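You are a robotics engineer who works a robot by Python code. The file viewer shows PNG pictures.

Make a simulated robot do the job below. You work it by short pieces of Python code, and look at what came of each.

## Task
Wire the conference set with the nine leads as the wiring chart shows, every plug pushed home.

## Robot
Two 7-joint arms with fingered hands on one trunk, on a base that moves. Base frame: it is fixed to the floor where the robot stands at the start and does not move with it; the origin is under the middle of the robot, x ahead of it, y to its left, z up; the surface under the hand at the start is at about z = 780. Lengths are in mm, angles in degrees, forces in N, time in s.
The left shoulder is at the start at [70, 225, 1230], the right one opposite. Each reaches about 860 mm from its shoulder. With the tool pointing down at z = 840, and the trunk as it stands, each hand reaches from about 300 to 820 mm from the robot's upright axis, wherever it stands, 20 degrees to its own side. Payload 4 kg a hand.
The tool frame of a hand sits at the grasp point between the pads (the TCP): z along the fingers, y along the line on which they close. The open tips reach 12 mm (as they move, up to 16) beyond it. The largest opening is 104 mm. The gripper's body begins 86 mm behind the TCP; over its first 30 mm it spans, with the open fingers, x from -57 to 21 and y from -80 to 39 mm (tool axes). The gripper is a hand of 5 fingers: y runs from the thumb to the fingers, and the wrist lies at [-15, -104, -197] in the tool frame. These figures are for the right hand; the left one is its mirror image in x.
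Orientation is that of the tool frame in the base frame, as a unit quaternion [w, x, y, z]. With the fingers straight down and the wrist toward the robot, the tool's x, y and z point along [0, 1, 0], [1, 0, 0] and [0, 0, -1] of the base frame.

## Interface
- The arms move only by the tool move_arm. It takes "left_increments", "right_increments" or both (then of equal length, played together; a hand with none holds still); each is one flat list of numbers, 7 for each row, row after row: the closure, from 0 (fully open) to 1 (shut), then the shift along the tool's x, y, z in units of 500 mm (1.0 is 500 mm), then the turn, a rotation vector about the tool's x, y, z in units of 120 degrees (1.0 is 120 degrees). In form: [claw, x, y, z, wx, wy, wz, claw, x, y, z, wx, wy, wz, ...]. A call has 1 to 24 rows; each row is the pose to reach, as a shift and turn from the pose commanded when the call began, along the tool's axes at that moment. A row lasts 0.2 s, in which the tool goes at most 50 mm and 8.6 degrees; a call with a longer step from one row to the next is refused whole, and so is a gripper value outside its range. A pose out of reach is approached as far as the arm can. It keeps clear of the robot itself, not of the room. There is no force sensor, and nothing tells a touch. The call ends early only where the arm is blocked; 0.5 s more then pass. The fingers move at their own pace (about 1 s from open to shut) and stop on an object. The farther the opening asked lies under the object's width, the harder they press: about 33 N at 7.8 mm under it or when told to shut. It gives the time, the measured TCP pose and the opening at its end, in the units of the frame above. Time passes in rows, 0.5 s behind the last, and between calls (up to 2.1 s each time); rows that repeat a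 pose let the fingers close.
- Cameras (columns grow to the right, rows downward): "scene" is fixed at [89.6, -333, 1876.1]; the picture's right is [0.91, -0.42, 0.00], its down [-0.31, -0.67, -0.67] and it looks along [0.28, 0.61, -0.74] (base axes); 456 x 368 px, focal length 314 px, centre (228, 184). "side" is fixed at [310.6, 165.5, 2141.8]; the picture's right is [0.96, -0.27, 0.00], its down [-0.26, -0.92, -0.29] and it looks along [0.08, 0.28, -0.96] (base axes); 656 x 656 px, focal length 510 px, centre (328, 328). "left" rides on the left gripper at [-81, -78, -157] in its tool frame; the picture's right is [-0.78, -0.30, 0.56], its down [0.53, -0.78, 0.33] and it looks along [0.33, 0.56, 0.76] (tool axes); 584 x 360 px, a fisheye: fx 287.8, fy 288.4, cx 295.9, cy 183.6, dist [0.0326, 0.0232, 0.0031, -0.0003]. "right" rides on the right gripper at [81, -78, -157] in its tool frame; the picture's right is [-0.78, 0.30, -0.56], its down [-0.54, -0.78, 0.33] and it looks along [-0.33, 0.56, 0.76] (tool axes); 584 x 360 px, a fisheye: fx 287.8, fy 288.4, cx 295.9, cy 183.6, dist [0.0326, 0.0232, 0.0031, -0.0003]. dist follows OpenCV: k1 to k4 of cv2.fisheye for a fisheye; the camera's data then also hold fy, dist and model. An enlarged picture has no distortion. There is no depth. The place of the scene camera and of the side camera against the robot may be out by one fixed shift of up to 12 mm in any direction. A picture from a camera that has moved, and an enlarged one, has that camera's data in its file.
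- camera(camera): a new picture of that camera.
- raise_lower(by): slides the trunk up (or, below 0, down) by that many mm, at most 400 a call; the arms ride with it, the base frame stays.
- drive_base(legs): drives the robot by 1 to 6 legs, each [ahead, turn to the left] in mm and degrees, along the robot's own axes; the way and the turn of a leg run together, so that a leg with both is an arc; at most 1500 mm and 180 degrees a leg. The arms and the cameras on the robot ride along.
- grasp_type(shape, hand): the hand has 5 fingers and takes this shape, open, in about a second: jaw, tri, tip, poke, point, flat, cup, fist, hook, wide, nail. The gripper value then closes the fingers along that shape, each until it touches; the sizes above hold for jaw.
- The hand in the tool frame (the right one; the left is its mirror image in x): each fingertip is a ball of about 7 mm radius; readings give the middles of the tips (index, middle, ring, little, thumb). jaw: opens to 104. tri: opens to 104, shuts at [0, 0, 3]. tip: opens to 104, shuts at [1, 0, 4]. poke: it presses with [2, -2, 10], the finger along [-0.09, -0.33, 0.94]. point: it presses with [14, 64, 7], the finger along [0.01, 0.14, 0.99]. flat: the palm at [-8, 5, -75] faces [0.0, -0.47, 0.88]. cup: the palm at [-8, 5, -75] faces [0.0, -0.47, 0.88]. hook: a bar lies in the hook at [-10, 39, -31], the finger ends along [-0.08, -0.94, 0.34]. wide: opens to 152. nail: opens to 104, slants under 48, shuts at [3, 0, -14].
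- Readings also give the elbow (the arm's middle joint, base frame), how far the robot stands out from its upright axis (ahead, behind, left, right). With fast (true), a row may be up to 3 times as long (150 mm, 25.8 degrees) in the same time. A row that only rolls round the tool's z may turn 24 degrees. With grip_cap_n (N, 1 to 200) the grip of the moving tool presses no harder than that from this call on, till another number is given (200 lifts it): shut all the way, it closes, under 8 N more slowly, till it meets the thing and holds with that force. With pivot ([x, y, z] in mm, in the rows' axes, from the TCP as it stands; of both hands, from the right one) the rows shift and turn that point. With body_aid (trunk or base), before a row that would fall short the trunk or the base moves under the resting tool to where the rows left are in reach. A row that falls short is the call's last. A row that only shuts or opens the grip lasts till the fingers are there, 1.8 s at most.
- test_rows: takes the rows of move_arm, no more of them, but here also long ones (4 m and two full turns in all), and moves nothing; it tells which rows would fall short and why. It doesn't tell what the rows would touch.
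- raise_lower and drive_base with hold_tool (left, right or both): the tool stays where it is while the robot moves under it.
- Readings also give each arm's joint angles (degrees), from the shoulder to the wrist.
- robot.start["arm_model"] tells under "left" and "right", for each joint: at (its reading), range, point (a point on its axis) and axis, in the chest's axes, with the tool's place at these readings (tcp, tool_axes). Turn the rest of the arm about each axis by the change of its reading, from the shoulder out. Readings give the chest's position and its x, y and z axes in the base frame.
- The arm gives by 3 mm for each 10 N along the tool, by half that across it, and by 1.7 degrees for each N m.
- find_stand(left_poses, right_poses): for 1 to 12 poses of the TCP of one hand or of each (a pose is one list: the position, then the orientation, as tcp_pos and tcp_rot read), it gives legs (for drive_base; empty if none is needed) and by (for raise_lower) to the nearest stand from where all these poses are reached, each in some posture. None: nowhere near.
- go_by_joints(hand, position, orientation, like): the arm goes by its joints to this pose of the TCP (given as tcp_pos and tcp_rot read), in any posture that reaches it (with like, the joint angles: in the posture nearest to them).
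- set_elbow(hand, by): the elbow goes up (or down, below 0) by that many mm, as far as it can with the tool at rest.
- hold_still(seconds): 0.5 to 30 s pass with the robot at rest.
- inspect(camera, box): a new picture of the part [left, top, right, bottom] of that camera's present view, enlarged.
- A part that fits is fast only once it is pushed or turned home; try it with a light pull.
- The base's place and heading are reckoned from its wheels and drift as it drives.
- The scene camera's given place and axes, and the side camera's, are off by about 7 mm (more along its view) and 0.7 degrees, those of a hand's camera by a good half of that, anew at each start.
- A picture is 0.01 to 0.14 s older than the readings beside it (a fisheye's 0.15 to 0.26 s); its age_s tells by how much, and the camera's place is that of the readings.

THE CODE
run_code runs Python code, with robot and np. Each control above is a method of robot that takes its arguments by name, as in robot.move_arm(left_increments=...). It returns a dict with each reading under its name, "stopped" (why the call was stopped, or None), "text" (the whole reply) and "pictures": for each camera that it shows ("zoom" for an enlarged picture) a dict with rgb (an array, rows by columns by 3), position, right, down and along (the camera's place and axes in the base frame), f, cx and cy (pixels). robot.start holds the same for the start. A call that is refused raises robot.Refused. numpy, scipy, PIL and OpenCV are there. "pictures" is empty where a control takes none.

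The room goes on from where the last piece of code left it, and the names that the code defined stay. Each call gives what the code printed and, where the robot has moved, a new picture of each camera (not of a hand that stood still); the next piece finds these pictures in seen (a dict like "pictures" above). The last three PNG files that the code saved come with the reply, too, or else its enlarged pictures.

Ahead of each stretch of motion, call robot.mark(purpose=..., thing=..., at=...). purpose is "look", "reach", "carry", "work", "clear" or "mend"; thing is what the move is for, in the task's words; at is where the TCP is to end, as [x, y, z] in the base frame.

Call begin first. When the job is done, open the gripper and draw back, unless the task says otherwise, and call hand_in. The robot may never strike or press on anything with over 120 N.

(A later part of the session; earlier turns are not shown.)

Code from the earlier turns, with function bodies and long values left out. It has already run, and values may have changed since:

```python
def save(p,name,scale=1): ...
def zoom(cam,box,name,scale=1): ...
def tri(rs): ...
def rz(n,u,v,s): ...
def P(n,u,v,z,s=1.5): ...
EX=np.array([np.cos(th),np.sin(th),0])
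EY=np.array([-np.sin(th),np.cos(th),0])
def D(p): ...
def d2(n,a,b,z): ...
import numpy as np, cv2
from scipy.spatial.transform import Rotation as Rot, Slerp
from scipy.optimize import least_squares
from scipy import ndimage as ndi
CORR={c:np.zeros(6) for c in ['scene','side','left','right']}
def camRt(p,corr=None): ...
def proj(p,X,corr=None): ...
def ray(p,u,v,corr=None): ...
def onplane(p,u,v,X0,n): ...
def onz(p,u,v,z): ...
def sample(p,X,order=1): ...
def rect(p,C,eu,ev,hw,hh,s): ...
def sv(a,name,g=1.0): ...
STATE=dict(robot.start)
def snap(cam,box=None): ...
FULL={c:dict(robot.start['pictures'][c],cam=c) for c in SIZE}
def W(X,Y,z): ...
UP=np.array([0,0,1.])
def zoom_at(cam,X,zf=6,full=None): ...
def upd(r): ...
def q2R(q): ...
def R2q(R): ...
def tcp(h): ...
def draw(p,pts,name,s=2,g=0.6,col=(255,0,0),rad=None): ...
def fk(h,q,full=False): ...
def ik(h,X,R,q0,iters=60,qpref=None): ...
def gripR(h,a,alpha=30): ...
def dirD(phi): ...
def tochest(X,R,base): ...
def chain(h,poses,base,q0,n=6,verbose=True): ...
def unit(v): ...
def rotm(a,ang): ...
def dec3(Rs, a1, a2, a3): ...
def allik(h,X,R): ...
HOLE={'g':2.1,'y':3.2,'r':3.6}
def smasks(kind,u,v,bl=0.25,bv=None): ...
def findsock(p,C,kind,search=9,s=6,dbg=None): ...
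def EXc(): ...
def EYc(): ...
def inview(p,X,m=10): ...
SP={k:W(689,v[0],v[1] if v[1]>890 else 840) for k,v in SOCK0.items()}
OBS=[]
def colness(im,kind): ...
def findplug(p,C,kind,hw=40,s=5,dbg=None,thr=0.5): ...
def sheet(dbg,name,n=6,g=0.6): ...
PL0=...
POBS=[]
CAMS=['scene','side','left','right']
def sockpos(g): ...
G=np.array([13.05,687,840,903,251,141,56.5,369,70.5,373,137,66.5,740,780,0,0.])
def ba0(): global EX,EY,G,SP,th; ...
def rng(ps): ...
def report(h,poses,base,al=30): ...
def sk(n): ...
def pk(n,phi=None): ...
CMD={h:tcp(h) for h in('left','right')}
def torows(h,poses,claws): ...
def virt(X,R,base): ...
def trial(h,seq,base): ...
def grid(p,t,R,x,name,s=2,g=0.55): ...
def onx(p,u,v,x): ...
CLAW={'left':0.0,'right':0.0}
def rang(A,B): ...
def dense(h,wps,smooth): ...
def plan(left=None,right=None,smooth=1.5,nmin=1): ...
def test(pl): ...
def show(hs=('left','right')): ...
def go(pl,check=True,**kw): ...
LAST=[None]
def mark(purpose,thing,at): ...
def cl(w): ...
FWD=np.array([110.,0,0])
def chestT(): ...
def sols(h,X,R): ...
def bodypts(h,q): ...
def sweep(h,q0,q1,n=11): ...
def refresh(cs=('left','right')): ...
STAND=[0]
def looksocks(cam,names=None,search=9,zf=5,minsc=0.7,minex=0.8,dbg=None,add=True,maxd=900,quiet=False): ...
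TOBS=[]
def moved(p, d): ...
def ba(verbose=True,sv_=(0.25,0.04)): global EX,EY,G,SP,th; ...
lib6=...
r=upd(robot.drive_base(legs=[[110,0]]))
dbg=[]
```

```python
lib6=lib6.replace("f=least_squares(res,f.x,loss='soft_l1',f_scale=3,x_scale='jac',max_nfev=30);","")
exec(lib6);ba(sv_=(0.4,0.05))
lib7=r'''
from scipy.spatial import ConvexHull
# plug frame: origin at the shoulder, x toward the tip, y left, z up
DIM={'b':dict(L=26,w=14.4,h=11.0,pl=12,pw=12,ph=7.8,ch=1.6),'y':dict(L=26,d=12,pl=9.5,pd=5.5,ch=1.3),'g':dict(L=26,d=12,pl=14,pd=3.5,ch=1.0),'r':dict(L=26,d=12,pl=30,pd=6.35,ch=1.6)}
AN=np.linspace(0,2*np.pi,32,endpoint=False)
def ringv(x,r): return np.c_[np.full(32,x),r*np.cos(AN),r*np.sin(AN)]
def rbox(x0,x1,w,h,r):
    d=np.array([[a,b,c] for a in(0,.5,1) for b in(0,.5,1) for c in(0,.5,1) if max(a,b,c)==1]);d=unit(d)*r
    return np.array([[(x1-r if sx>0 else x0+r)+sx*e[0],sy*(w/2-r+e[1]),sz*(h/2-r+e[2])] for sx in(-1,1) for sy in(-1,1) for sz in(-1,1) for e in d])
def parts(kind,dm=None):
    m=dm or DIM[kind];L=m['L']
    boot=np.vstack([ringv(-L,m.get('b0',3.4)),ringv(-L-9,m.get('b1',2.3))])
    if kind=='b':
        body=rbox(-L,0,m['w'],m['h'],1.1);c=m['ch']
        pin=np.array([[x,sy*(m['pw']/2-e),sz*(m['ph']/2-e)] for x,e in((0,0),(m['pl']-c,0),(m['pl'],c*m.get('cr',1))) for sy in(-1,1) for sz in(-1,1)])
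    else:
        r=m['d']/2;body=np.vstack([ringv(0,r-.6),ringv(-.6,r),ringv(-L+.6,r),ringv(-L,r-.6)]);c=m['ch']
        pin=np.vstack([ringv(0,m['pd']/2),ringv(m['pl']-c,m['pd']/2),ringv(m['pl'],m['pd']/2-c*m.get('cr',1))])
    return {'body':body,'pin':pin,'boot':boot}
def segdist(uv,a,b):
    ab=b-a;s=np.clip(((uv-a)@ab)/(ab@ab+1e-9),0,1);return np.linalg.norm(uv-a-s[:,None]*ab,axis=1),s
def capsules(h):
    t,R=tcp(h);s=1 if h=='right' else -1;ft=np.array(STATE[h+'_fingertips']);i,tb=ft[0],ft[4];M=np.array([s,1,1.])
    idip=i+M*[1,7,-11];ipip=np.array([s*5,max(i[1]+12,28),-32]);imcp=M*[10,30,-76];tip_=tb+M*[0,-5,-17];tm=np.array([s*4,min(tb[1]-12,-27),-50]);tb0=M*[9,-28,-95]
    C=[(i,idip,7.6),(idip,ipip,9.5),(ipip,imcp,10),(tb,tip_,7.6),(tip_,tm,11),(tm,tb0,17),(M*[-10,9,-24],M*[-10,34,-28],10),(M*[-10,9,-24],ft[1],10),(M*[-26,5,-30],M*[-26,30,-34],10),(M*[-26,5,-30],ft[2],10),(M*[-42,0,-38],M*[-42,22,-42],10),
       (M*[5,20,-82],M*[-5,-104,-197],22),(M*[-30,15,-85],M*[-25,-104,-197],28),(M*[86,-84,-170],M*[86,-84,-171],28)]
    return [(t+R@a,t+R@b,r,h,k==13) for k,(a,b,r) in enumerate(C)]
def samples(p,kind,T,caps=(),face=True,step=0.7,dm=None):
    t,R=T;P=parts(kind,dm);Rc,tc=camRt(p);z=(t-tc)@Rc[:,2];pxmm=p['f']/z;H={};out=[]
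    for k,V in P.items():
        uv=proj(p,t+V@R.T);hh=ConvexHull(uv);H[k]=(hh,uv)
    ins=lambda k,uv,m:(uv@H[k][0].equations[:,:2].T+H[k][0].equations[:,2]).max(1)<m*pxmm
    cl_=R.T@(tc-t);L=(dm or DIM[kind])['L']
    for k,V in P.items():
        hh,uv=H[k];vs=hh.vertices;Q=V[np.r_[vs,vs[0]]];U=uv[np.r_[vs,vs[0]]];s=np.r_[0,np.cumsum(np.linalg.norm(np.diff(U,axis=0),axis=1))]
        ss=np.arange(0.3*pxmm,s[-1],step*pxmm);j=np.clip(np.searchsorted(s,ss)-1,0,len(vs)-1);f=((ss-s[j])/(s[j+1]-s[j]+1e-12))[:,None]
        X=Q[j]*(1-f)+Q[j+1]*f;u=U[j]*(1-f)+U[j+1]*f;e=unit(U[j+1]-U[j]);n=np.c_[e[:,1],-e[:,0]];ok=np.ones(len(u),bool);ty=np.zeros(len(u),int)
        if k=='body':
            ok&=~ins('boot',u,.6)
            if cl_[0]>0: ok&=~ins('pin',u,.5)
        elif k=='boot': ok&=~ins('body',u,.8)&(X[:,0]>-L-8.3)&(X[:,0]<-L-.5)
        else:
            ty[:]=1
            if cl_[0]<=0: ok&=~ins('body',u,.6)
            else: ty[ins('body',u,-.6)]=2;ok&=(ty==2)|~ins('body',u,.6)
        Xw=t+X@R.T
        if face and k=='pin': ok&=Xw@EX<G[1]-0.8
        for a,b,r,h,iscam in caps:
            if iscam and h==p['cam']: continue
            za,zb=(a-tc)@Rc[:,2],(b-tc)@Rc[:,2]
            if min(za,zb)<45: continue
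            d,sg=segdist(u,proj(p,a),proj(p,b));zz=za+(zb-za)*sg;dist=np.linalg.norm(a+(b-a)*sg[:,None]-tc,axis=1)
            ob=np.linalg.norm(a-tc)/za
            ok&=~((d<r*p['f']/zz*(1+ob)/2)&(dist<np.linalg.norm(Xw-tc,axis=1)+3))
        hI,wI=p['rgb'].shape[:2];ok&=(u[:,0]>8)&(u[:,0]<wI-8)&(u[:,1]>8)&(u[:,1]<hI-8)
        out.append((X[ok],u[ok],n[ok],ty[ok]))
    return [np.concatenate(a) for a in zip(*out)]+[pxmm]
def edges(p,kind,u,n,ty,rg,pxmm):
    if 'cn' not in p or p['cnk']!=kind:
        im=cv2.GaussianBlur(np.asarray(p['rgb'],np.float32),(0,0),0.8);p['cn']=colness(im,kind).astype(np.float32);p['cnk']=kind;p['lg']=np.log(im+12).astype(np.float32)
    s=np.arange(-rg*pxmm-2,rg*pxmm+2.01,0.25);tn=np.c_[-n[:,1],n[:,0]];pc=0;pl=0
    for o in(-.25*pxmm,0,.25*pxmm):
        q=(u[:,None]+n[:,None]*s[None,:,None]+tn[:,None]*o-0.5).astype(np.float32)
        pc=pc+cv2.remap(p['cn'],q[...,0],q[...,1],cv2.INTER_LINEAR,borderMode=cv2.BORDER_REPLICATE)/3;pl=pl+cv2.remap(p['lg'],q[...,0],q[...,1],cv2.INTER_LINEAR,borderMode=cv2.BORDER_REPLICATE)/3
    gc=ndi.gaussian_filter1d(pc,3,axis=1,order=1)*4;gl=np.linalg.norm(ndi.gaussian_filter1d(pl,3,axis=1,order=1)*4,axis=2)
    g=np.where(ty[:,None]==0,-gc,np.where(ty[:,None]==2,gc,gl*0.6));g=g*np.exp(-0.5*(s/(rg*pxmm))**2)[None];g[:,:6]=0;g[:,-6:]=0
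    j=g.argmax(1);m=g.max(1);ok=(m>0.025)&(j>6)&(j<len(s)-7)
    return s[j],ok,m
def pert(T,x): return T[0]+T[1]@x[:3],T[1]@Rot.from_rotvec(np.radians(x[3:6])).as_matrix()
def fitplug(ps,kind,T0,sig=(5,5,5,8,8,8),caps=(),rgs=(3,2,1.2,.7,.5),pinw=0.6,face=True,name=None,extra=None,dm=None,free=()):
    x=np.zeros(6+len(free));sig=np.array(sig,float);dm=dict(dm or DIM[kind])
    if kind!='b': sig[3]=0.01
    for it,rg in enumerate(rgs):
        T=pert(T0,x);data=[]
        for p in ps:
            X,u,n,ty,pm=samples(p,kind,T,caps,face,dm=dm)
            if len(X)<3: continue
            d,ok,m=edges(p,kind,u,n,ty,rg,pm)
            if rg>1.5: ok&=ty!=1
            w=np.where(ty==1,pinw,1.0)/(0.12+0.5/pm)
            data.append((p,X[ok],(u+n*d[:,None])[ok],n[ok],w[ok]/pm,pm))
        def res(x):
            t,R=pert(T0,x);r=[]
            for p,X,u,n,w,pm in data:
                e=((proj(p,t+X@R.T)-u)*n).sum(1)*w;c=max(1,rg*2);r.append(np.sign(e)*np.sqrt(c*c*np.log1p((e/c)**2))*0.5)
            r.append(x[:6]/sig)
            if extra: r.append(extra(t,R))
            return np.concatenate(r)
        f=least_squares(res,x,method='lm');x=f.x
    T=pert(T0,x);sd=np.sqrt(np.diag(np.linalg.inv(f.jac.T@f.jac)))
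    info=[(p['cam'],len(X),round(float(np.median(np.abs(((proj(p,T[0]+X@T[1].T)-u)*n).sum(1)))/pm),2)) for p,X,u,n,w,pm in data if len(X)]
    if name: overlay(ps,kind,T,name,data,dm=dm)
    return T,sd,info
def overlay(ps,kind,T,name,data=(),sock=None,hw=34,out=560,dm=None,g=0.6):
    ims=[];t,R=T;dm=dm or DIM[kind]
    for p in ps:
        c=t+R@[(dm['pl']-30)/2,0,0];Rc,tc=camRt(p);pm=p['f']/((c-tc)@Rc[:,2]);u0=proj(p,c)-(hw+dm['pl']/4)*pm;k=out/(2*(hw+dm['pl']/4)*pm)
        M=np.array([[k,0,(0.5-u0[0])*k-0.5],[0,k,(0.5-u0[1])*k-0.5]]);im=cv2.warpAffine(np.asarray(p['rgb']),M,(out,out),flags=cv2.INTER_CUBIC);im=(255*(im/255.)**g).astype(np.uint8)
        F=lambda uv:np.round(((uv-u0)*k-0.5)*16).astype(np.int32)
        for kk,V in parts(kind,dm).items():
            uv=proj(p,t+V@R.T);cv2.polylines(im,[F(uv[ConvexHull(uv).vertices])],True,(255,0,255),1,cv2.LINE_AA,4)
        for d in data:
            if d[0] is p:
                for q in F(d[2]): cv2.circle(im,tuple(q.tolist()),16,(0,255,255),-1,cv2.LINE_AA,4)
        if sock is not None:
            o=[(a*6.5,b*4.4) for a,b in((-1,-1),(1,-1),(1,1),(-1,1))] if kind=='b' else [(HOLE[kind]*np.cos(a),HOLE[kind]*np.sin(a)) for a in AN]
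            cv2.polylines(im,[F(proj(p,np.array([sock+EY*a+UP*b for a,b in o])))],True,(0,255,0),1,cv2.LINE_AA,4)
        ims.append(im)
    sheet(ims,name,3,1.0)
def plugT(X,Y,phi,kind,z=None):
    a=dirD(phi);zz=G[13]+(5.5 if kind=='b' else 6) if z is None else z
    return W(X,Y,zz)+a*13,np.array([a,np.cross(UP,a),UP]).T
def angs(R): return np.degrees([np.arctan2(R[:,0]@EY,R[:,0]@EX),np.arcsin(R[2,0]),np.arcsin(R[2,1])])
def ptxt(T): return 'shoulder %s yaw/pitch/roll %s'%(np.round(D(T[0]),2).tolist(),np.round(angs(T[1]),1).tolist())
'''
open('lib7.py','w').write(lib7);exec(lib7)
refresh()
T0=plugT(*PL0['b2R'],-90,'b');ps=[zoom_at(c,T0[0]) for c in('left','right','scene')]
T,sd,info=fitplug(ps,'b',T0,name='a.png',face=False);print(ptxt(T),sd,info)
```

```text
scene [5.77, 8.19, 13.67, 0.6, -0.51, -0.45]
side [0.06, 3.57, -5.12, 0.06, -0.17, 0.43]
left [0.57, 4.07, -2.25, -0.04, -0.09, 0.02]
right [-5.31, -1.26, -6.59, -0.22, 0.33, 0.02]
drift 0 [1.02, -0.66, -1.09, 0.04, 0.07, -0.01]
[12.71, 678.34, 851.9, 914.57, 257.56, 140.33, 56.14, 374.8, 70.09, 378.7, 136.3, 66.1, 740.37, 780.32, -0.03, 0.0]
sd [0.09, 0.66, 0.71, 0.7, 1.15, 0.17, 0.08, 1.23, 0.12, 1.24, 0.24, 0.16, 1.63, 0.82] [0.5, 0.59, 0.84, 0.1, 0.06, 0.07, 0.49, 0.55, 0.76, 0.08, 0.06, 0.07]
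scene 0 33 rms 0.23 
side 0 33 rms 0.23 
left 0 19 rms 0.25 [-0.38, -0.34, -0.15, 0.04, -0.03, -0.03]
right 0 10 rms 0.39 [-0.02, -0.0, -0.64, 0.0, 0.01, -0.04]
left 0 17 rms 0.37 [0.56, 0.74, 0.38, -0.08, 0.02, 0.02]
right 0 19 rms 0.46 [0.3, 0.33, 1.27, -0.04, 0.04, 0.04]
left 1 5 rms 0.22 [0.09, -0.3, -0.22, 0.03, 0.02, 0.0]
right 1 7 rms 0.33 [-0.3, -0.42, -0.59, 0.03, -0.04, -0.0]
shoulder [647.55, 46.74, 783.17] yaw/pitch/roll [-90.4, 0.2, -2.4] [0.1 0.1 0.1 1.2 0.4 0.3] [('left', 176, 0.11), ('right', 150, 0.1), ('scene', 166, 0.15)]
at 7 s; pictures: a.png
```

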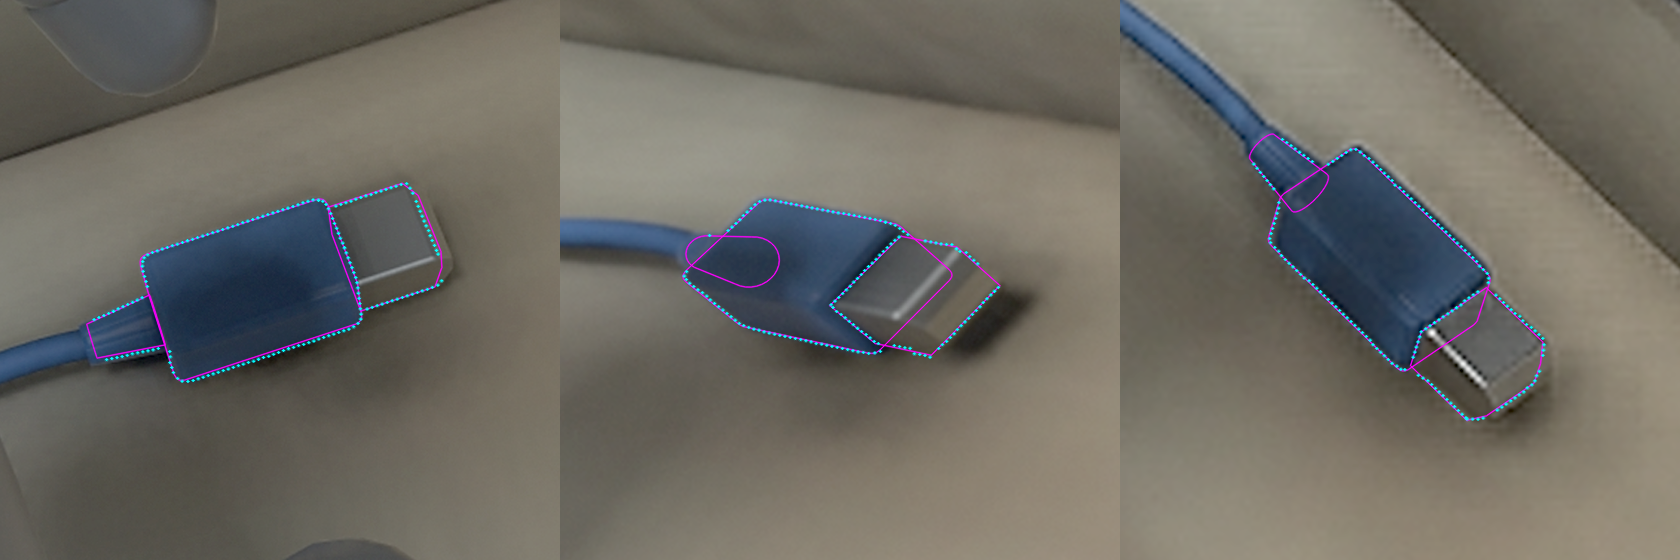

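```python
sv(np.hstack([rect(ps[0],T[0]+UP*3.9+T[1][:,0]*-8,T[1][:,0],-T[1][:,1],28,14,16),rect(ps[0],T[0]-T[1][:,1]*6+T[1][:,0]*-8,T[1][:,0],-UP,28,14,16)]),'b.png',0.55)
FIT={}
for k,phi,cams in [('y1R',-90,('right','scene')),('rR',-112,('left','scene','side')),('rL',68,('left','right','scene')),('b4L',90,('scene','side')),('b1R',-90,('right','scene','side')),('gR',-90,('side',))]:
    T0=plugT(*PL0[k],phi,k[0],784.5);pp=[zoom_at(c,T0[0]) for c in cams if inview(FULL[c],T0[0],5)]
    Tk,sd,info=fitplug(pp,k[0],T0,face=False,name='c.png' if k=='rL' else ('a.png' if k=='y1R' else None));print(k,ptxt(Tk),sd,info);FIT[k]=Tk
```

```text
y1R shoulder [453.83, -19.2, 783.02] yaw/pitch/roll [-92.4, -1.7, -0.0] [0.2 0.1 0.2 0.  0.5 0.3] [('right', 130, 0.1), ('scene', 144, 0.11)]
rR shoulder [420.25, -209.48, 784.93] yaw/pitch/roll [-112.3, -1.7, -0.0] [0.1 0.1 0.4 0.  1.3 0.3] [('scene', 220, 0.06), ('side', 197, 0.1)]
rL shoulder [591.74, 206.68, 783.14] yaw/pitch/roll [67.8, -0.2, -0.0] [0.1 0.1 0.1 0.  0.4 0.2] [('left', 140, 0.12), ('right', 120, 0.07), ('scene', 176, 0.18)]
b4L shoulder [366.51, 30.02, 784.93] yaw/pitch/roll [89.8, -2.1, 3.4] [0.1 0.1 0.4 1.  1.3 0.3] [('scene', 177, 0.1), ('side', 159, 0.12)]
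b1R shoulder [574.6, 277.73, 783.54] yaw/pitch/roll [-93.5, -0.4, 2.3] [0.1 0.1 0.1 0.8 0.4 0.2] [('right', 169, 0.04), ('side', 170, 0.07)]
gR shoulder [296.04, 53.85, 786.63] yaw/pitch/roll [-91.2, -3.8, -0.0] [0.2 0.2 4.6 0.  3.3 0.4] [('side', 162, 0.13)]
at 7 s; pictures: b.png, a.png, c.png
```

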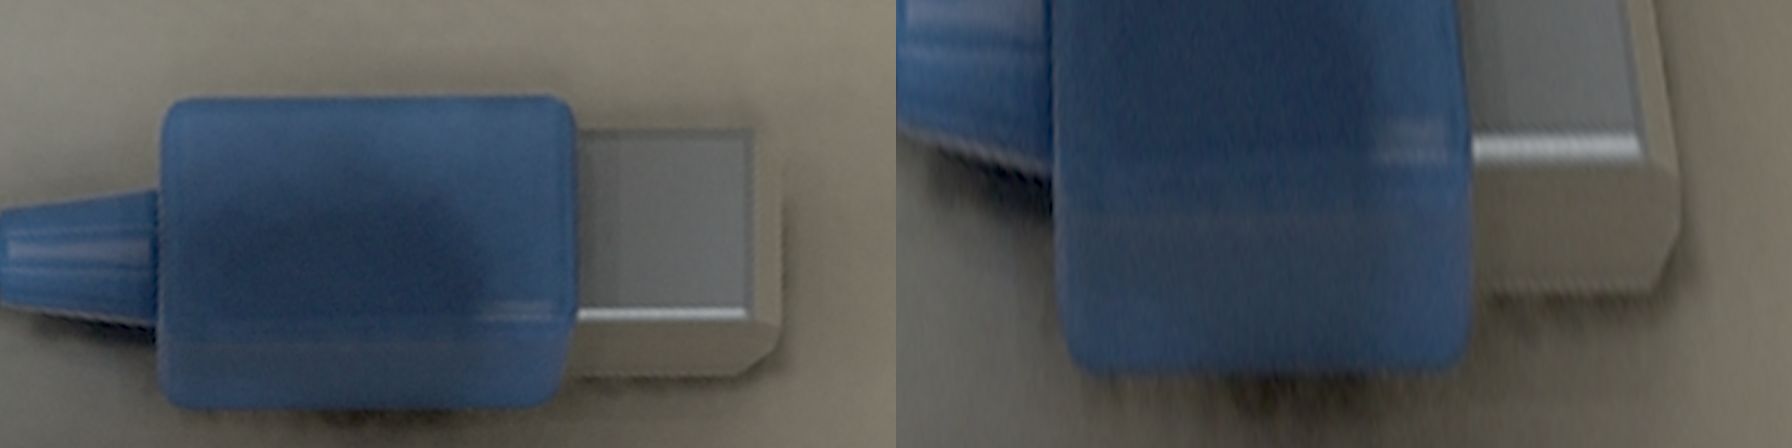

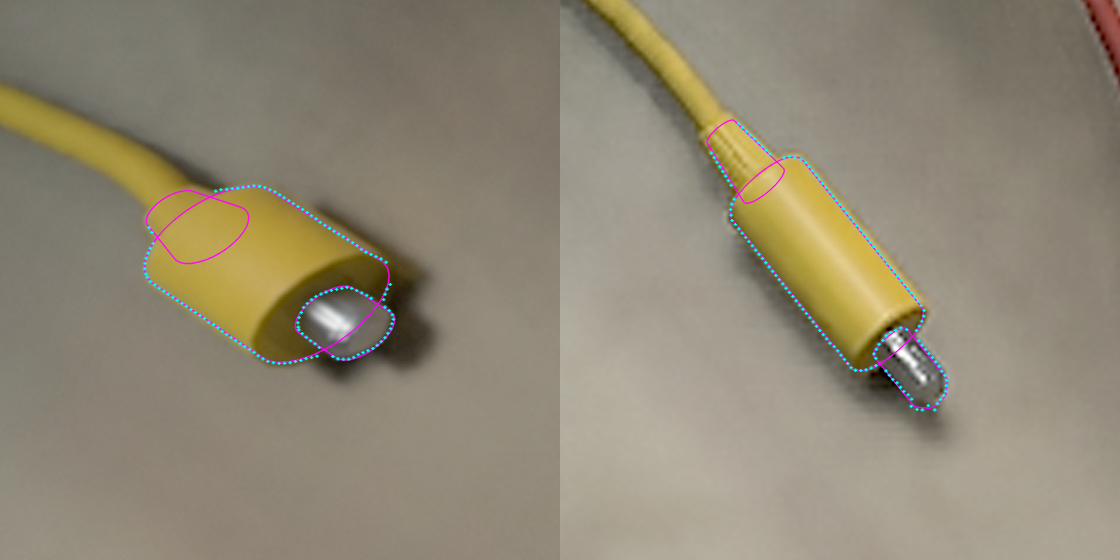

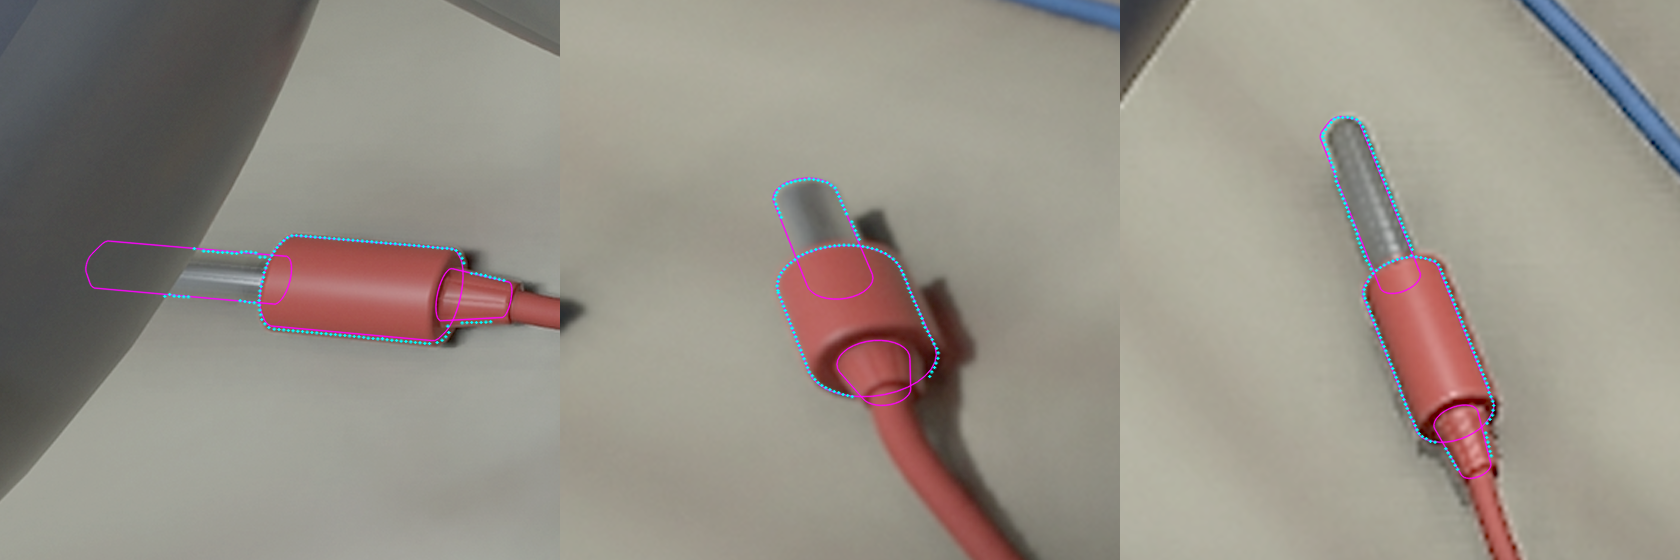

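```python
DIM['b'].update(pl=13,ch=2.0,cr=0.85,b0=3.6,b1=2.5)
for k in 'ygr': DIM[k].update(b0=3.6,b1=2.5)
def handview(h,cam,name,x=0,s=5):
    t,R=tcp(h);p=zoom_at(cam,t+R@[0,0,-40]);im=rect(p,t+R@[x,0,-45],R[:,1],R[:,2],70,65,s);im=255*(np.clip(im,0,255)/255)**0.55;im=np.ascontiguousarray(im.astype(np.uint8))
    for y in range(-60,61,10): cv2.line(im,(int((y+70)*s),0),(int((y+70)*s),im.shape[0]),(255,255,0) if y in(0,40) else (120,120,255),1)
    for z in range(-100,21,10): cv2.line(im,(0,int((z+110)*s)),(im.shape[1],int((z+110)*s)),(255,255,0) if z==0 else (120,120,255),1)
    print(h,cam,'view dir in tool',unit(R.T@(t-camRt(p)[1])).round(2).tolist())
    return im
sheet([handview('left','scene','',-4),handview('right','side','',4)],'a.png',2,1)
```

```text
left scene view dir in tool [0.71, 0.48, 0.52]
right side view dir in tool [-0.86, 0.2, 0.47]
at 7 s; pictures: a.png
```

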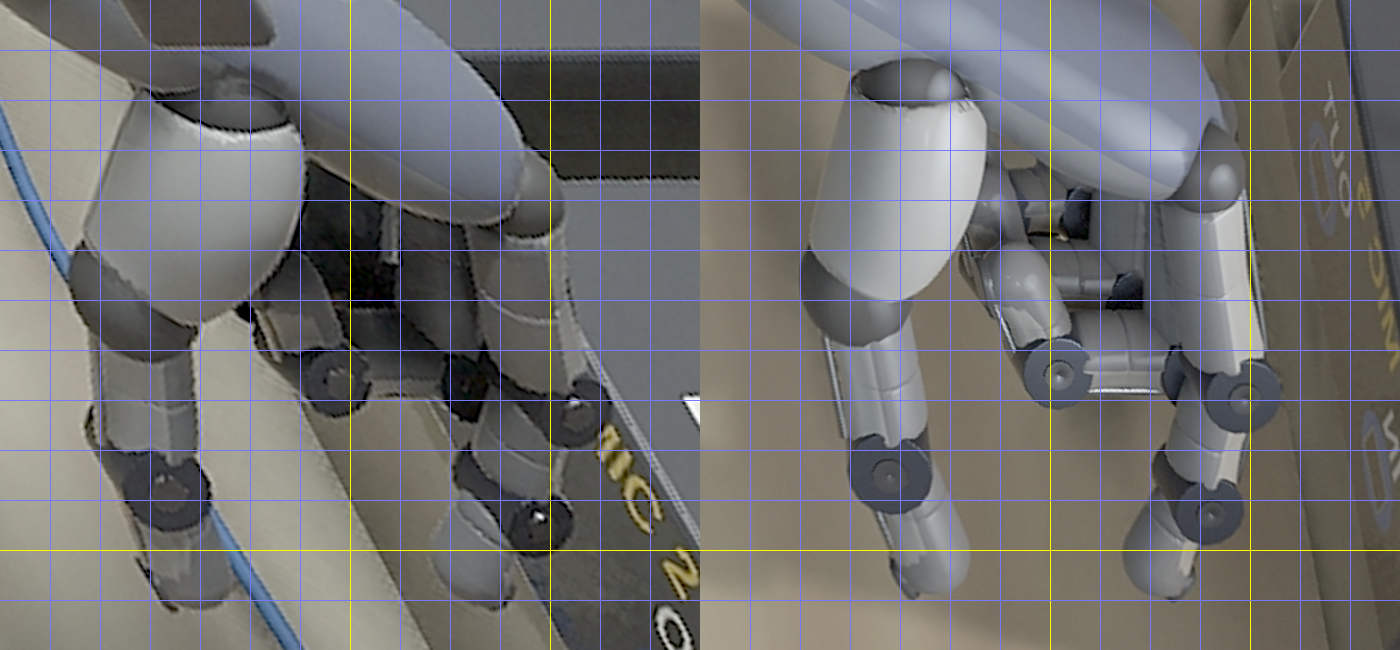

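```python
# the claw is set as a step, not ramped
lib5b=r'''
_plan=plan
def plan(left=None,right=None,smooth=1.5,nmin=1,at=0.0):
    out=_plan(left,right,smooth,nmin)
    for h,w in(('left',left),('right',right)):
        if w:
            c=[x[2] for x in w if len(x)>2 and x[2] is not None];ps,cs=out[h];cs=np.full(len(ps),CLAW[h])
            if c: cs[int(at*(len(ps)-1)):]=c[-1]
            out[h]=(ps,cs)
    return out
def tips(h):
    t,R=tcp(h);return [t+R@np.array(STATE[h+'_fingertips'][i]) for i in(0,4)]
def pic(cam,X,zf=6,name=None,g=0.6,s=1):
    if cam in('left','right'): FULL[cam]=snap(cam)
    p=zoom_at(cam,X,zf);im=255*(p['rgb']/255.)**g
    if name: sv(cv2.resize(im,None,fx=s,fy=s,interpolation=cv2.INTER_CUBIC),name)
    return p
def multi(cams,X,name,zf=6):
    ps=[pic(c,X,zf) for c in cams];sheet([cv2.resize(p['rgb'][:,(p['rgb'].shape[1]-p['rgb'].shape[0])//2:][:,:p['rgb'].shape[0]],(584,584),interpolation=cv2.INTER_CUBIC) for p in ps],name,3,0.6);return ps
'''
exec(lib5b)
DESK=778.3
Rg=gripR('left',dirD(-90),30);tg=W(620.3,65.5,789.4)
mark('reach','right plug of the rearmost blue lead',tg)
go(plan(left=[(tg+UP*60,Rg,cl(74)),(tg+UP*18,Rg,None,25)]))
print([D(x) for x in tips('left')],STATE['left_fingertips'])
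ps=multi(['left','right','side'],tips('left')[0]-EX*12-UP*10,'a.png')
```

```text
left tcp [619.4  66.1 805.6] off cmd [-0.87, 0.62, -1.8] 0.26 deg w 73.5 q [-6, 28, -10, 112, 29, -53, 42] elb [246 332 938] chest z 1229.7 t 8.2
[array([662.6,  64.2, 802.8]), array([574.4,  64.8, 803.1])] [[-0.1, 43.2, 3.3], [9.4, -4.3, -48.3], [24.8, -6.1, -55.1], [37.3, -8.4, -61.6], [0.0, -45.0, 2.9]]
at 8 s; pictures: scene, left, side, a.png
```

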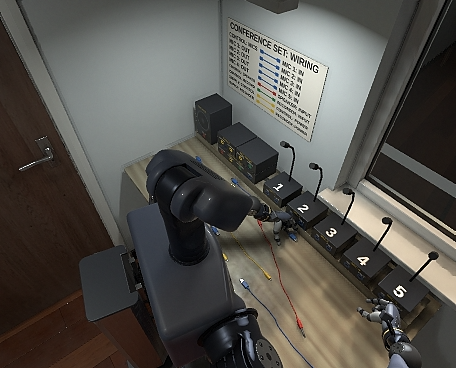

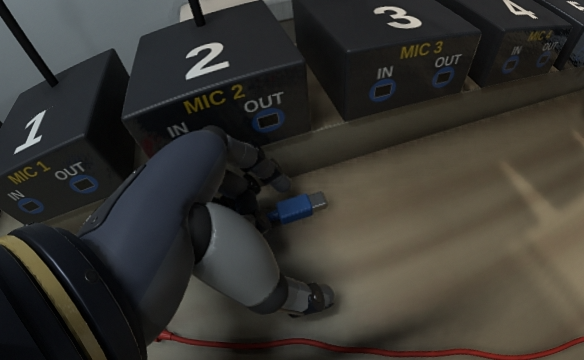

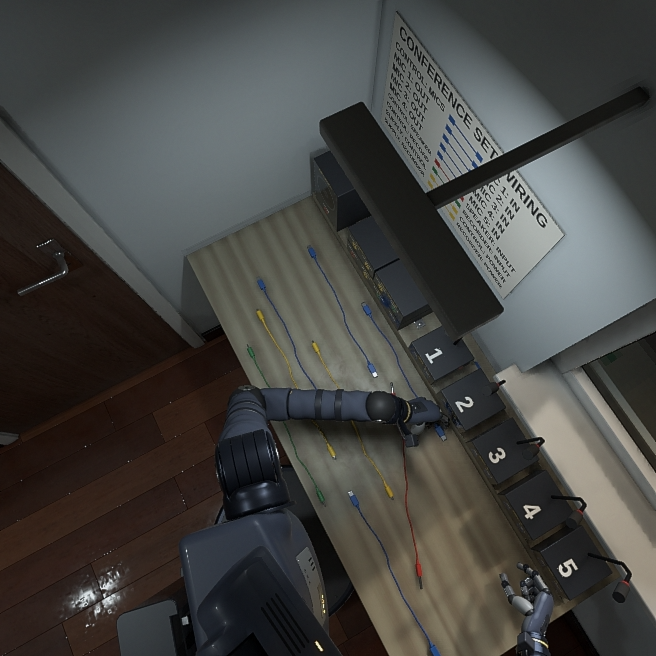

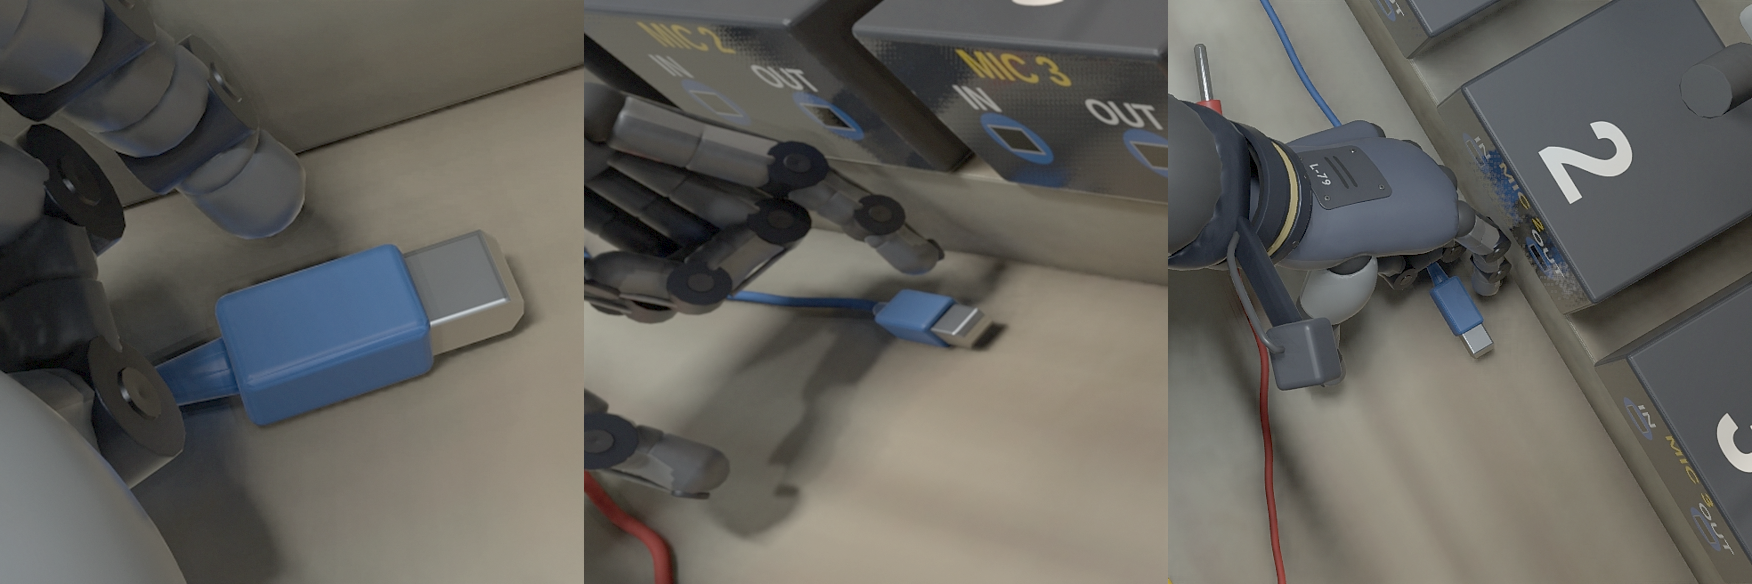

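```python
X,e=tri([ray(ps[0],250,183),ray(ps[1],328,246),ray(ps[2],321*656/584,283*656/584)]);print('index tip seen',D(X),e)
looksocks('left',['m1in','m1out','m2out','m3in','m3out','m4in','m4out'])
T,sd,info=fitplug(ps,'b',T,face=False,caps=capsules('left'),name='a.png');print(ptxt(T),sd,info)
```

```text
index tip seen [662.3  63.8 804.6] [2.6, 1.2, 2.2]
left m1in [4.8 0.1] 0.86 0.88 
left m1out [4.  0.3] 0.87 0.90 
left m2out [2.4 0.5] 0.90 0.91 
left m3in [1.7 0.5] 0.91 0.93 
left m3out [1.2 0.5] 0.90 0.93 
left m4in [0.3 0.5] 0.85 0.88 
left m4out [-0.2  0.5] 0.82 0.87 
shoulder [646.42, 49.02, 785.63] yaw/pitch/roll [-89.8, -1.2, -2.6] [0.1 0.1 0.1 1.2 0.4 0.3] [('left', 163, 0.1), ('right', 153, 0.13), ('side', 132, 0.26)]
at 8 s; pictures: a.png
```

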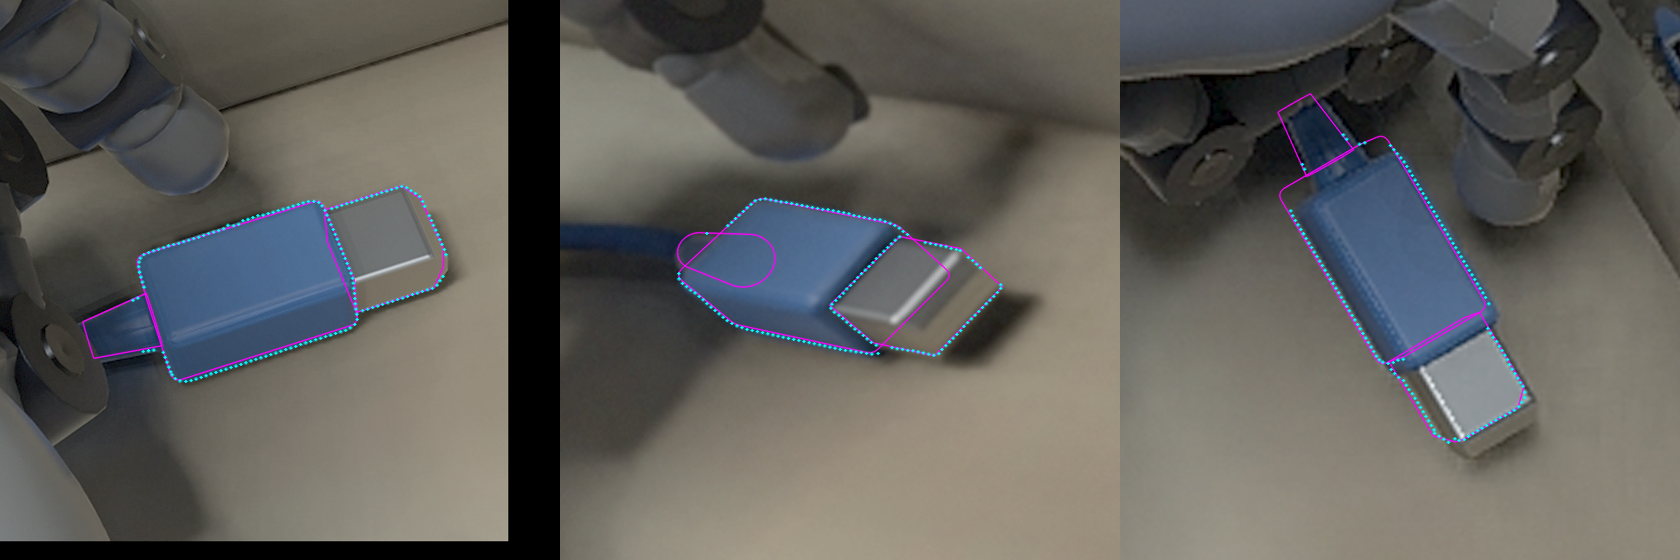

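```python
t,R=tcp('left');print(R.T@(FULL['left']['position']-t))
POBS0=list(POBS)
ba(sv_=(1.0,0.12))
```

```text
[ -81.4  -77.9 -157.9]
scene [4.92, 7.4, 12.22, 0.62, -0.53, -0.47]
side [-1.07, 2.91, -7.14, 0.08, -0.18, 0.4]
left [0.27, 3.79, -2.46, -0.07, -0.09, 0.04]
right [-5.51, -1.24, -7.16, -0.2, 0.34, 0.01]
drift 0 [0.32, 0.02, -0.28, 0.02, 0.02, 0.03]
[12.74, 677.95, 852.88, 915.61, 258.64, 140.45, 56.19, 376.0, 70.17, 379.91, 136.45, 66.17, 742.0, 781.18, 0.03, 0.0]
sd [0.13, 0.96, 1.25, 1.23, 1.68, 0.28, 0.12, 1.8, 0.17, 1.81, 0.33, 0.2, 2.37, 1.33] [0.59, 0.71, 1.37, 0.13, 0.09, 0.11, 0.61, 0.72, 1.31, 0.12, 0.1, 0.12]
scene 0 33 rms 0.23 
side 0 33 rms 0.22 
left 0 19 rms 0.25 [-0.7, -0.22, -0.44, 0.03, -0.03, -0.01]
right 0 10 rms 0.28 [-0.15, -0.15, -0.55, -0.03, 0.04, -0.03]
left 0 17 rms 0.34 [0.81, 1.02, 0.37, -0.07, -0.0, 0.03]
right 0 19 rms 0.42 [0.69, 0.65, 1.94, -0.03, 0.0, 0.07]
left 1 5 rms 0.25 [-0.72, -0.05, -1.14, 0.04, 0.04, -0.03]
right 1 7 rms 0.20 [-1.2, -0.8, -1.28, 0.04, -0.03, -0.03]
left 1 7 rms 0.30 [1.34, -0.59, 1.34, -0.0, 0.01, -0.01]
at 8 s; pictures: none, as the robot has not moved
```

```python
lib6=lib6.replace("r+=[x[14]/0.3,x[15],(x[13]-780)/5]","r+=[x[14]/0.1,x[15],(x[13]-780)/5,(x[5]-140)/.03,(x[6]-56)/.03,(x[8]-70)/.03,(x[10]-136)/.05,(x[11]-66)/.05]").replace("DRIFT={}\n","").replace("def ba(verbose=True,sv_=(0.25,0.04))","def ba(verbose=True,sv_=(1.0,0.1))")
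exec(lib6);ba()
lib8=r'''
def camRt(p,corr=None):
    R=np.array([p['right'],p['down'],p['along']],float).T
    U,_,V=np.linalg.svd(R);R=U@V
    c=CORR[p['cam']]+p.get('vc',0) if corr is None else corr
    return R@Rot.from_rotvec(np.radians(c[3:6])).as_matrix(), np.array(p['position'],float)+R@c[:3]
REG={c:np.zeros(6) for c in CAMS}
def snap(cam,box=None):
    r=robot.inspect(camera=cam,box=[float(b) for b in box]) if box is not None else robot.camera(camera=cam)
    p=dict(r['pictures']['zoom' if box is not None else cam]);p['cam']=cam;p['vc']=REG[cam].copy()
    return p
def hidden(cam,X,m=13):
    o=camRt(FULL[cam])[1];d=unit(X-o);L=np.linalg.norm(X-o)
    for h in('left','right'):
        for a,b,r,_,isc in capsules(h):
            if isc and h==cam: continue
            for s in np.linspace(0,1,8):
                q=a+(b-a)*s-o;l=q@d
                if 20<l<L and np.linalg.norm(q-d*l)<r-2+m*0.6*l/L: return True
    return False
USED=set()
def reg(cam,names=None,add=True,maxd=560,keep=False,dbg=None,quiet=False,minsc=0.72,minex=0.82):
    FULL[cam]=snap(cam);ks=[k for k in (names or SP) if k not in USED and not hidden(cam,SP[k])]
    o=looksocks(cam,ks,search=6,add=add,maxd=maxd,quiet=True,dbg=dbg,minsc=minsc,minex=minex) if ks else [];x0=REG[cam]*(1 if keep else 0)
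    def res(x):
        r=[(x-x0)/([.5,.5,.5,.06,.06,.06] if keep else [1.2,1.2,1.2,.1,.1,.1])]
        for p,k,uv in o:
            c=CORR[cam]+x;L=np.linalg.norm(SP[k]-p['position']);r.append((proj(p,SP[k],c)-uv)*L/p['f']/(0.08+L/5000))
        return np.concatenate(r)
    f=least_squares(res,x0);REG[cam]=f.x;FULL[cam]['vc']=f.x.copy()
    if not quiet: print('reg',cam,[k for _,k,_ in o],np.round(f.x,2).tolist(),'rms %.1f'%(np.std(f.fun[6:]) if o else 0))
    return o
def truetcp(h):
    p=FULL[h];R1,t1=camRt(p,CORR[h]+REG[h]);R0,t0=camRt(p,CORR[h]);t,R=tcp(h);dR=R1@R0.T
    return dR@(t-t0)+t1,dR@R
def ttips(h):
    t,R=truetcp(h);return [t+R@np.array(STATE[h+'_fingertips'][i]) for i in(0,4)]
'''
exec(lib8)
reg('left',add=False);reg('right',add=False)
ps=[zoom_at(c,T[0]) for c in('left','right','side')]
T,sd,info=fitplug(ps,'b',T,face=False,caps=capsules('left'),name='a.png');print(ptxt(T),sd,info)
print([D(x) for x in ttips('left')],D(truetcp('left')[0]-tcp('left')[0]))
```

```text
scene [6.12, 8.04, 15.24, 0.62, -0.55, -0.48]
side [-0.04, 4.41, -3.98, 0.1, -0.19, 0.39]
left [0.56, 3.59, -2.31, -0.09, -0.09, 0.02]
right [-5.87, -1.26, -6.83, -0.2, 0.35, -0.0]
drift 0 [0.74, -0.25, -0.34, 0.02, 0.02, 0.01]
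[12.74, 677.57, 853.4, 915.95, 257.49, 140.0, 56.01, 374.49, 69.99, 378.42, 136.01, 66.0, 739.47, 781.9, 0.0, 0.0]
sd [0.12, 0.92, 1.2, 1.2, 1.44, 0.03, 0.02, 1.45, 0.03, 1.45, 0.05, 0.05, 1.51, 1.24] [0.55, 0.68, 1.35, 0.12, 0.08, 0.1, 0.55, 0.69, 1.28, 0.11, 0.09, 0.11]
scene 0 33 rms 0.22 
side 0 33 rms 0.22 
left 0 19 rms 0.26 [-0.09, -0.72, -0.23, 0.03, -0.01, -0.01]
right 0 10 rms 0.27 [-0.2, 0.04, -0.54, -0.03, 0.03, -0.03]
left 0 17 rms 0.37 [0.74, 1.14, 0.4, -0.05, -0.01, 0.02]
right 0 19 rms 0.44 [0.08, 0.41, 2.04, -0.01, -0.01, 0.06]
left 1 5 rms 0.23 [-0.54, -0.11, -1.11, 0.03, 0.04, -0.03]
right 1 7 rms 0.20 [-1.56, -0.99, -1.31, 0.04, -0.04, -0.02]
left 1 7 rms 0.31 [1.49, -0.68, 1.17, 0.0, 0.02, -0.0]
reg left ['m2out', 'm3in', 'm3out', 'm4in', 'm4out'] [1.53, -0.64, 1.1, 0.0, 0.01, -0.02] rms 0.2
reg right ['m2out', 'm3in', 'm3out', 'm4in', 'm4out'] [-0.59, -0.21, 2.36, 0.02, 0.03, 0.07] rms 0.4
shoulder [646.66, 46.99, 786.37] yaw/pitch/roll [-89.8, -0.6, -1.9] [0.1 0.1 0.1 1.  0.4 0.2] [('left', 172, 0.15), ('right', 154, 0.09), ('side', 174, 0.06)]
[array([663.3,  62.1, 802.1]), array([575.1,  62.7, 802.4])] [ 0.7 -1.8 -0.7]
at 8 s; pictures: a.png
```

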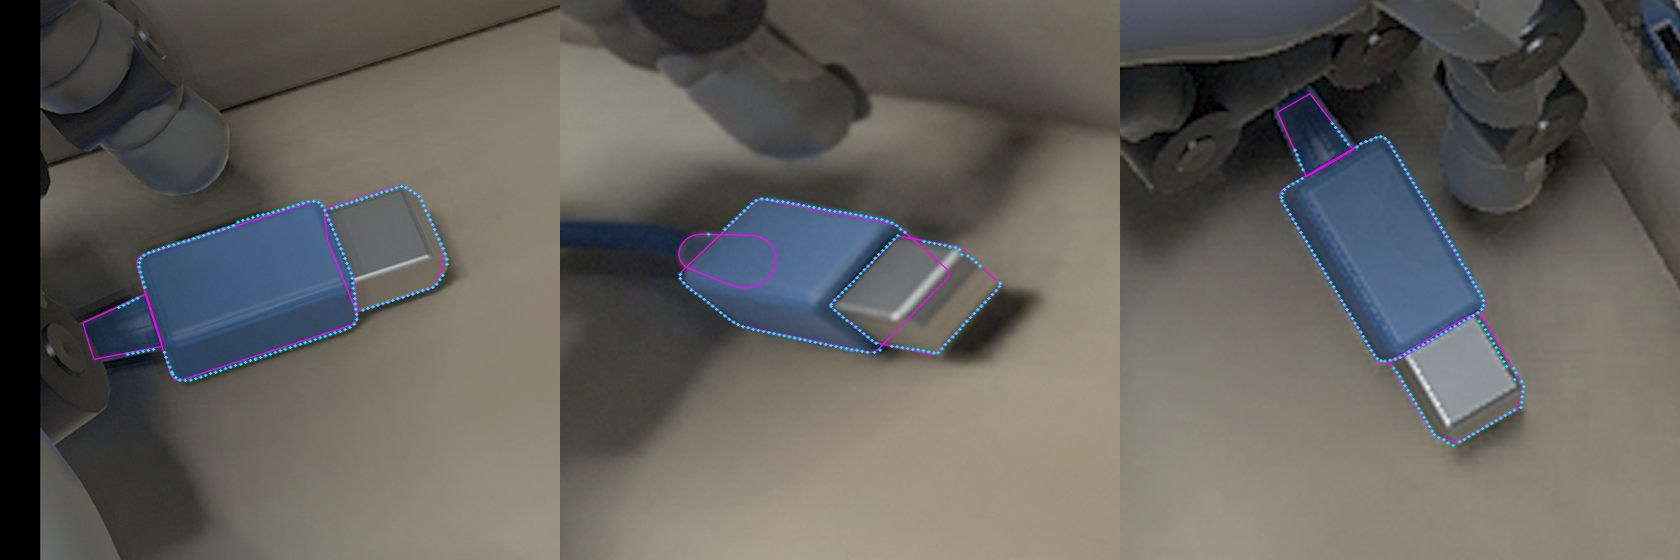

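```python
print(FULL['right']['position'],[o[0]['position'] for o in OBS if o[0]['cam']=='right' and o[0]['stand']==1][0]);print(LAST[0]['text'])
```

```text
[ 593.2 -219.9 1024.1] [ 594.7 -218.8 1020.5]
clock: 8.2
left_tcp_pos: [589.7, 200.8, 805.6]
left_tcp_rot: [0.203, 0.604, 0.753, -0.163]
left_gripper_width: 73.5
left_shape: tip
left_fingertips: [[-0.1, 43.2, 3.3], [9.4, -4.3, -48.3], [24.8, -6.1, -55.1], [37.3, -8.4, -61.6], [0.0, -45.0, 2.9]]
left_joint angles: [-6.2, 28.4, -10.0, 112.4, 28.8, -52.9, 41.5]
left_elbow: [167.2, 378.7, 938.9]
right_tcp_pos: [658.6, -149.0, 854.7]
right_tcp_rot: [-0.299, 0.58, 0.72, 0.238]
right_gripper_width: 28.3
right_shape: tip
right_fingertips: [[0.2, 22.0, 4.0], [-8.7, -3.7, -47.1], [-25.0, -7.5, -55.8], [-36.2, -7.9, -62.0], [-0.2, -23.7, 2.9]]
right_joint angles: [41.0, 51.2, -63.7, 88.8, -78.8, 27.9, -170.1]
right_elbow: [329.8, -470.1, 1069.2]
left joints allow a turn about the tool's z of: [30.0, -80.0]
trunk travel left (down, up): [-725.0, 215.0]
robot x, y, heading: [113.8, -1.5, 0.1]
stands out: [606.0, 270.0, 452.0, 548.0]
chest position: [109.7, 0.3, 1229.7]
chest axes: [[1.0, -0.0002, -0.0002], [0.0002, 1.0, 0.0], [0.0002, 0.0, 1.0]]
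at 8 s; pictures: none, as the robot has not moved
```

```python
RD={'left':[((342.5,525.1,1093.7),(0,.707,.707,0)),((455.8,200.3,905.8),(0.203,0.604,0.753,-0.163)),((566.8,200.7,905.6),(0.202,0.604,0.753,-0.163)),((589.7,200.8,805.6),(0.203,.604,.753,-.163))],
'right':[((564.1,22.7,1072.5),(0.001,.706,.708,0)),((547.1,-148.5,853.9),(-0.299,0.579,0.72,0.239)),((658.1,-149.1,853.6),(-0.299,0.58,0.72,0.238)),((658.6,-149.0,854.7),(-0.299,0.58,0.72,0.238))]}
VC={'left':[[-0.09,-0.72,-0.23],[0.74,1.14,0.4],[-0.54,-0.11,-1.11],[1.49,-0.68,1.17]],'right':[[-0.2,0.04,-0.54],[0.08,0.41,2.04],[-1.56,-0.99,-1.31],[-0.59,-0.21,2.36]]}
for h in RD:
    vs=[]
    for o in OBS:
        if o[0]['cam']==h and o[0]['view'] not in [v['view'] for v in vs]: vs.append(o[0])
    if h=='right': vs.append(FULL['right'])
    for p,(t,q),vc in zip(vs,RD[h],VC[h]):
        R=q2R(q);Rc,tc=camRt(p,np.zeros(6));print(h,R.T@(tc-t),R.T@(tc+Rc@vc-t),np.round(np.degrees(Rot.from_matrix(R.T@Rc).as_rotvec()),2).tolist())
```

```text
left [ -80.4  -77.6 -156. ] [ -80.8  -77.1 -156.5] [-38.47, -38.46, -143.67]
left [ -81.8  -76.8 -157.4] [ -81.6  -77.7 -156.3] [-38.56, -38.55, -143.75]
left [ -81.5  -78.2 -155.1] [ -81.5  -78.6 -156.3] [-38.6, -38.52, -143.77]
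left [ -81.4  -77.9 -157.9] [ -82.5  -77.2 -156.4] [-38.62, -38.5, -143.69]
right [  80.4  -75.9 -156.3] [  80.7  -76.2 -156.6] [-38.46, 38.43, 143.89]
right [  81.2  -77.5 -158.7] [  80.3  -76.6 -157. ] [-38.58, 38.64, 143.6]
right [  79.   -77.6 -156.4] [  81.2  -78.  -156.9] [-38.39, 38.72, 143.58]
right [  80.3  -79.8 -158.7] [  80.1  -78.5 -156.7] [-38.52, 38.78, 143.5]
at 8 s; pictures: none, as the robot has not moved
```

```python
MOUNT={'left':(np.array([-81,-78,-157.]),Rot.from_rotvec(np.radians([-38.54,-38.56,-143.69])).as_matrix()),'right':(np.array([81,-78,-157.]),Rot.from_rotvec(np.radians([-38.54,38.56,143.69])).as_matrix())}
def setpose(p,t,R):
    m,Rm=MOUNT[p['cam']];Rc=R@Rm;p['position']=np.array(t)+R@m;p['right'],p['down'],p['along']=Rc.T
for h in RD:
    keys=[]
    for o in OBS:
        if o[0]['cam']==h and o[0]['view'] not in keys: keys.append(o[0]['view'])
    for o in OBS+POBS+TOBS:
        if o[0]['cam']==h: t,q=RD[h][keys.index(o[0]['view'])];setpose(o[0],t,q2R(q))
_snap=snap
def snap(cam,box=None):
    p=_snap(cam,box)
    if cam in MOUNT: setpose(p,*tcp(cam))
    return p
lib6=lib6.replace("sv_=(1.0,0.1))","sv_=(0.45,0.07))");exec(lib6);ba()
lib8=lib8.replace("[.5,.5,.5,.06,.06,.06] if keep else [1.2,1.2,1.2,.1,.1,.1]","[.3,.3,.3,.05,.05,.05] if keep else [.6,.6,.6,.08,.08,.08]")
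exec(lib8[lib8.index('def hidden'):])
reg('left',add=False);reg('right')
ps=[zoom_at(c,T[0]) for c in('left','right','side')]
T,sd,info=fitplug(ps,'b',T,face=False,caps=capsules('left'));print(ptxt(T),sd,info)
print([D(x) for x in ttips('left')],D(truetcp('left')[0]-tcp('left')[0]));sv(np.zeros((8,8,3)),'a.png')
```

```text
scene [7.03, 7.3, 16.03, 0.61, -0.55, -0.47]
side [1.02, 3.66, -3.47, 0.09, -0.2, 0.39]
left [0.91, 2.48, -1.46, -0.18, -0.12, 0.0]
right [-5.04, -2.82, -5.59, -0.28, 0.28, 0.03]
drift 0 [1.28, 0.06, -0.5, -0.0, 0.02, -0.03]
[12.74, 678.67, 853.15, 915.72, 257.72, 140.0, 56.0, 374.69, 69.99, 378.58, 136.01, 66.0, 739.64, 781.79, 0.01, 0.0]
sd [0.09, 0.62, 0.75, 0.75, 1.06, 0.03, 0.02, 1.08, 0.03, 1.08, 0.05, 0.05, 1.16, 0.83] [0.46, 0.57, 0.86, 0.1, 0.06, 0.08, 0.45, 0.59, 0.8, 0.09, 0.07, 0.08]
scene 0 33 rms 0.22 
side 0 33 rms 0.23 
left 0 19 rms 0.29 [-0.19, 0.18, -0.05, 0.01, 0.01, 0.04]
right 0 10 rms 0.29 [-0.33, 0.04, 0.35, -0.05, -0.01, 0.04]
left 0 17 rms 0.40 [0.19, 0.33, -0.11, -0.04, -0.02, -0.04]
right 0 19 rms 0.53 [0.39, -0.14, 0.22, 0.04, 0.04, -0.02]
left 1 5 rms 0.26 [0.05, 0.42, -0.19, -0.03, 0.04, -0.06]
right 1 7 rms 0.21 [-0.73, -0.28, -0.44, 0.03, -0.08, -0.01]
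left 1 7 rms 0.32 [0.44, -0.77, 0.36, 0.04, 0.0, 0.04]
reg left ['m2out', 'm3in', 'm3out', 'm4in', 'm4out'] [0.49, -0.78, 0.3, 0.03, -0.01, 0.02] rms 0.2
reg right ['m2out', 'm3in', 'm3out', 'm4in', 'm4out'] [0.11, 0.45, 0.4, -0.02, 0.01, 0.05] rms 0.3
shoulder [647.52, 47.29, 786.42] yaw/pitch/roll [-89.9, -0.7, -2.3] [0.1 0.1 0.1 1.  0.4 0.3] [('left', 171, 0.13), ('right', 154, 0.11), ('side', 172, 0.15)]
[array([663.4,  63.2, 803. ]), array([575.2,  63.8, 803.3])] [ 0.7 -0.7  0.2]
at 8 s; pictures: a.png
```

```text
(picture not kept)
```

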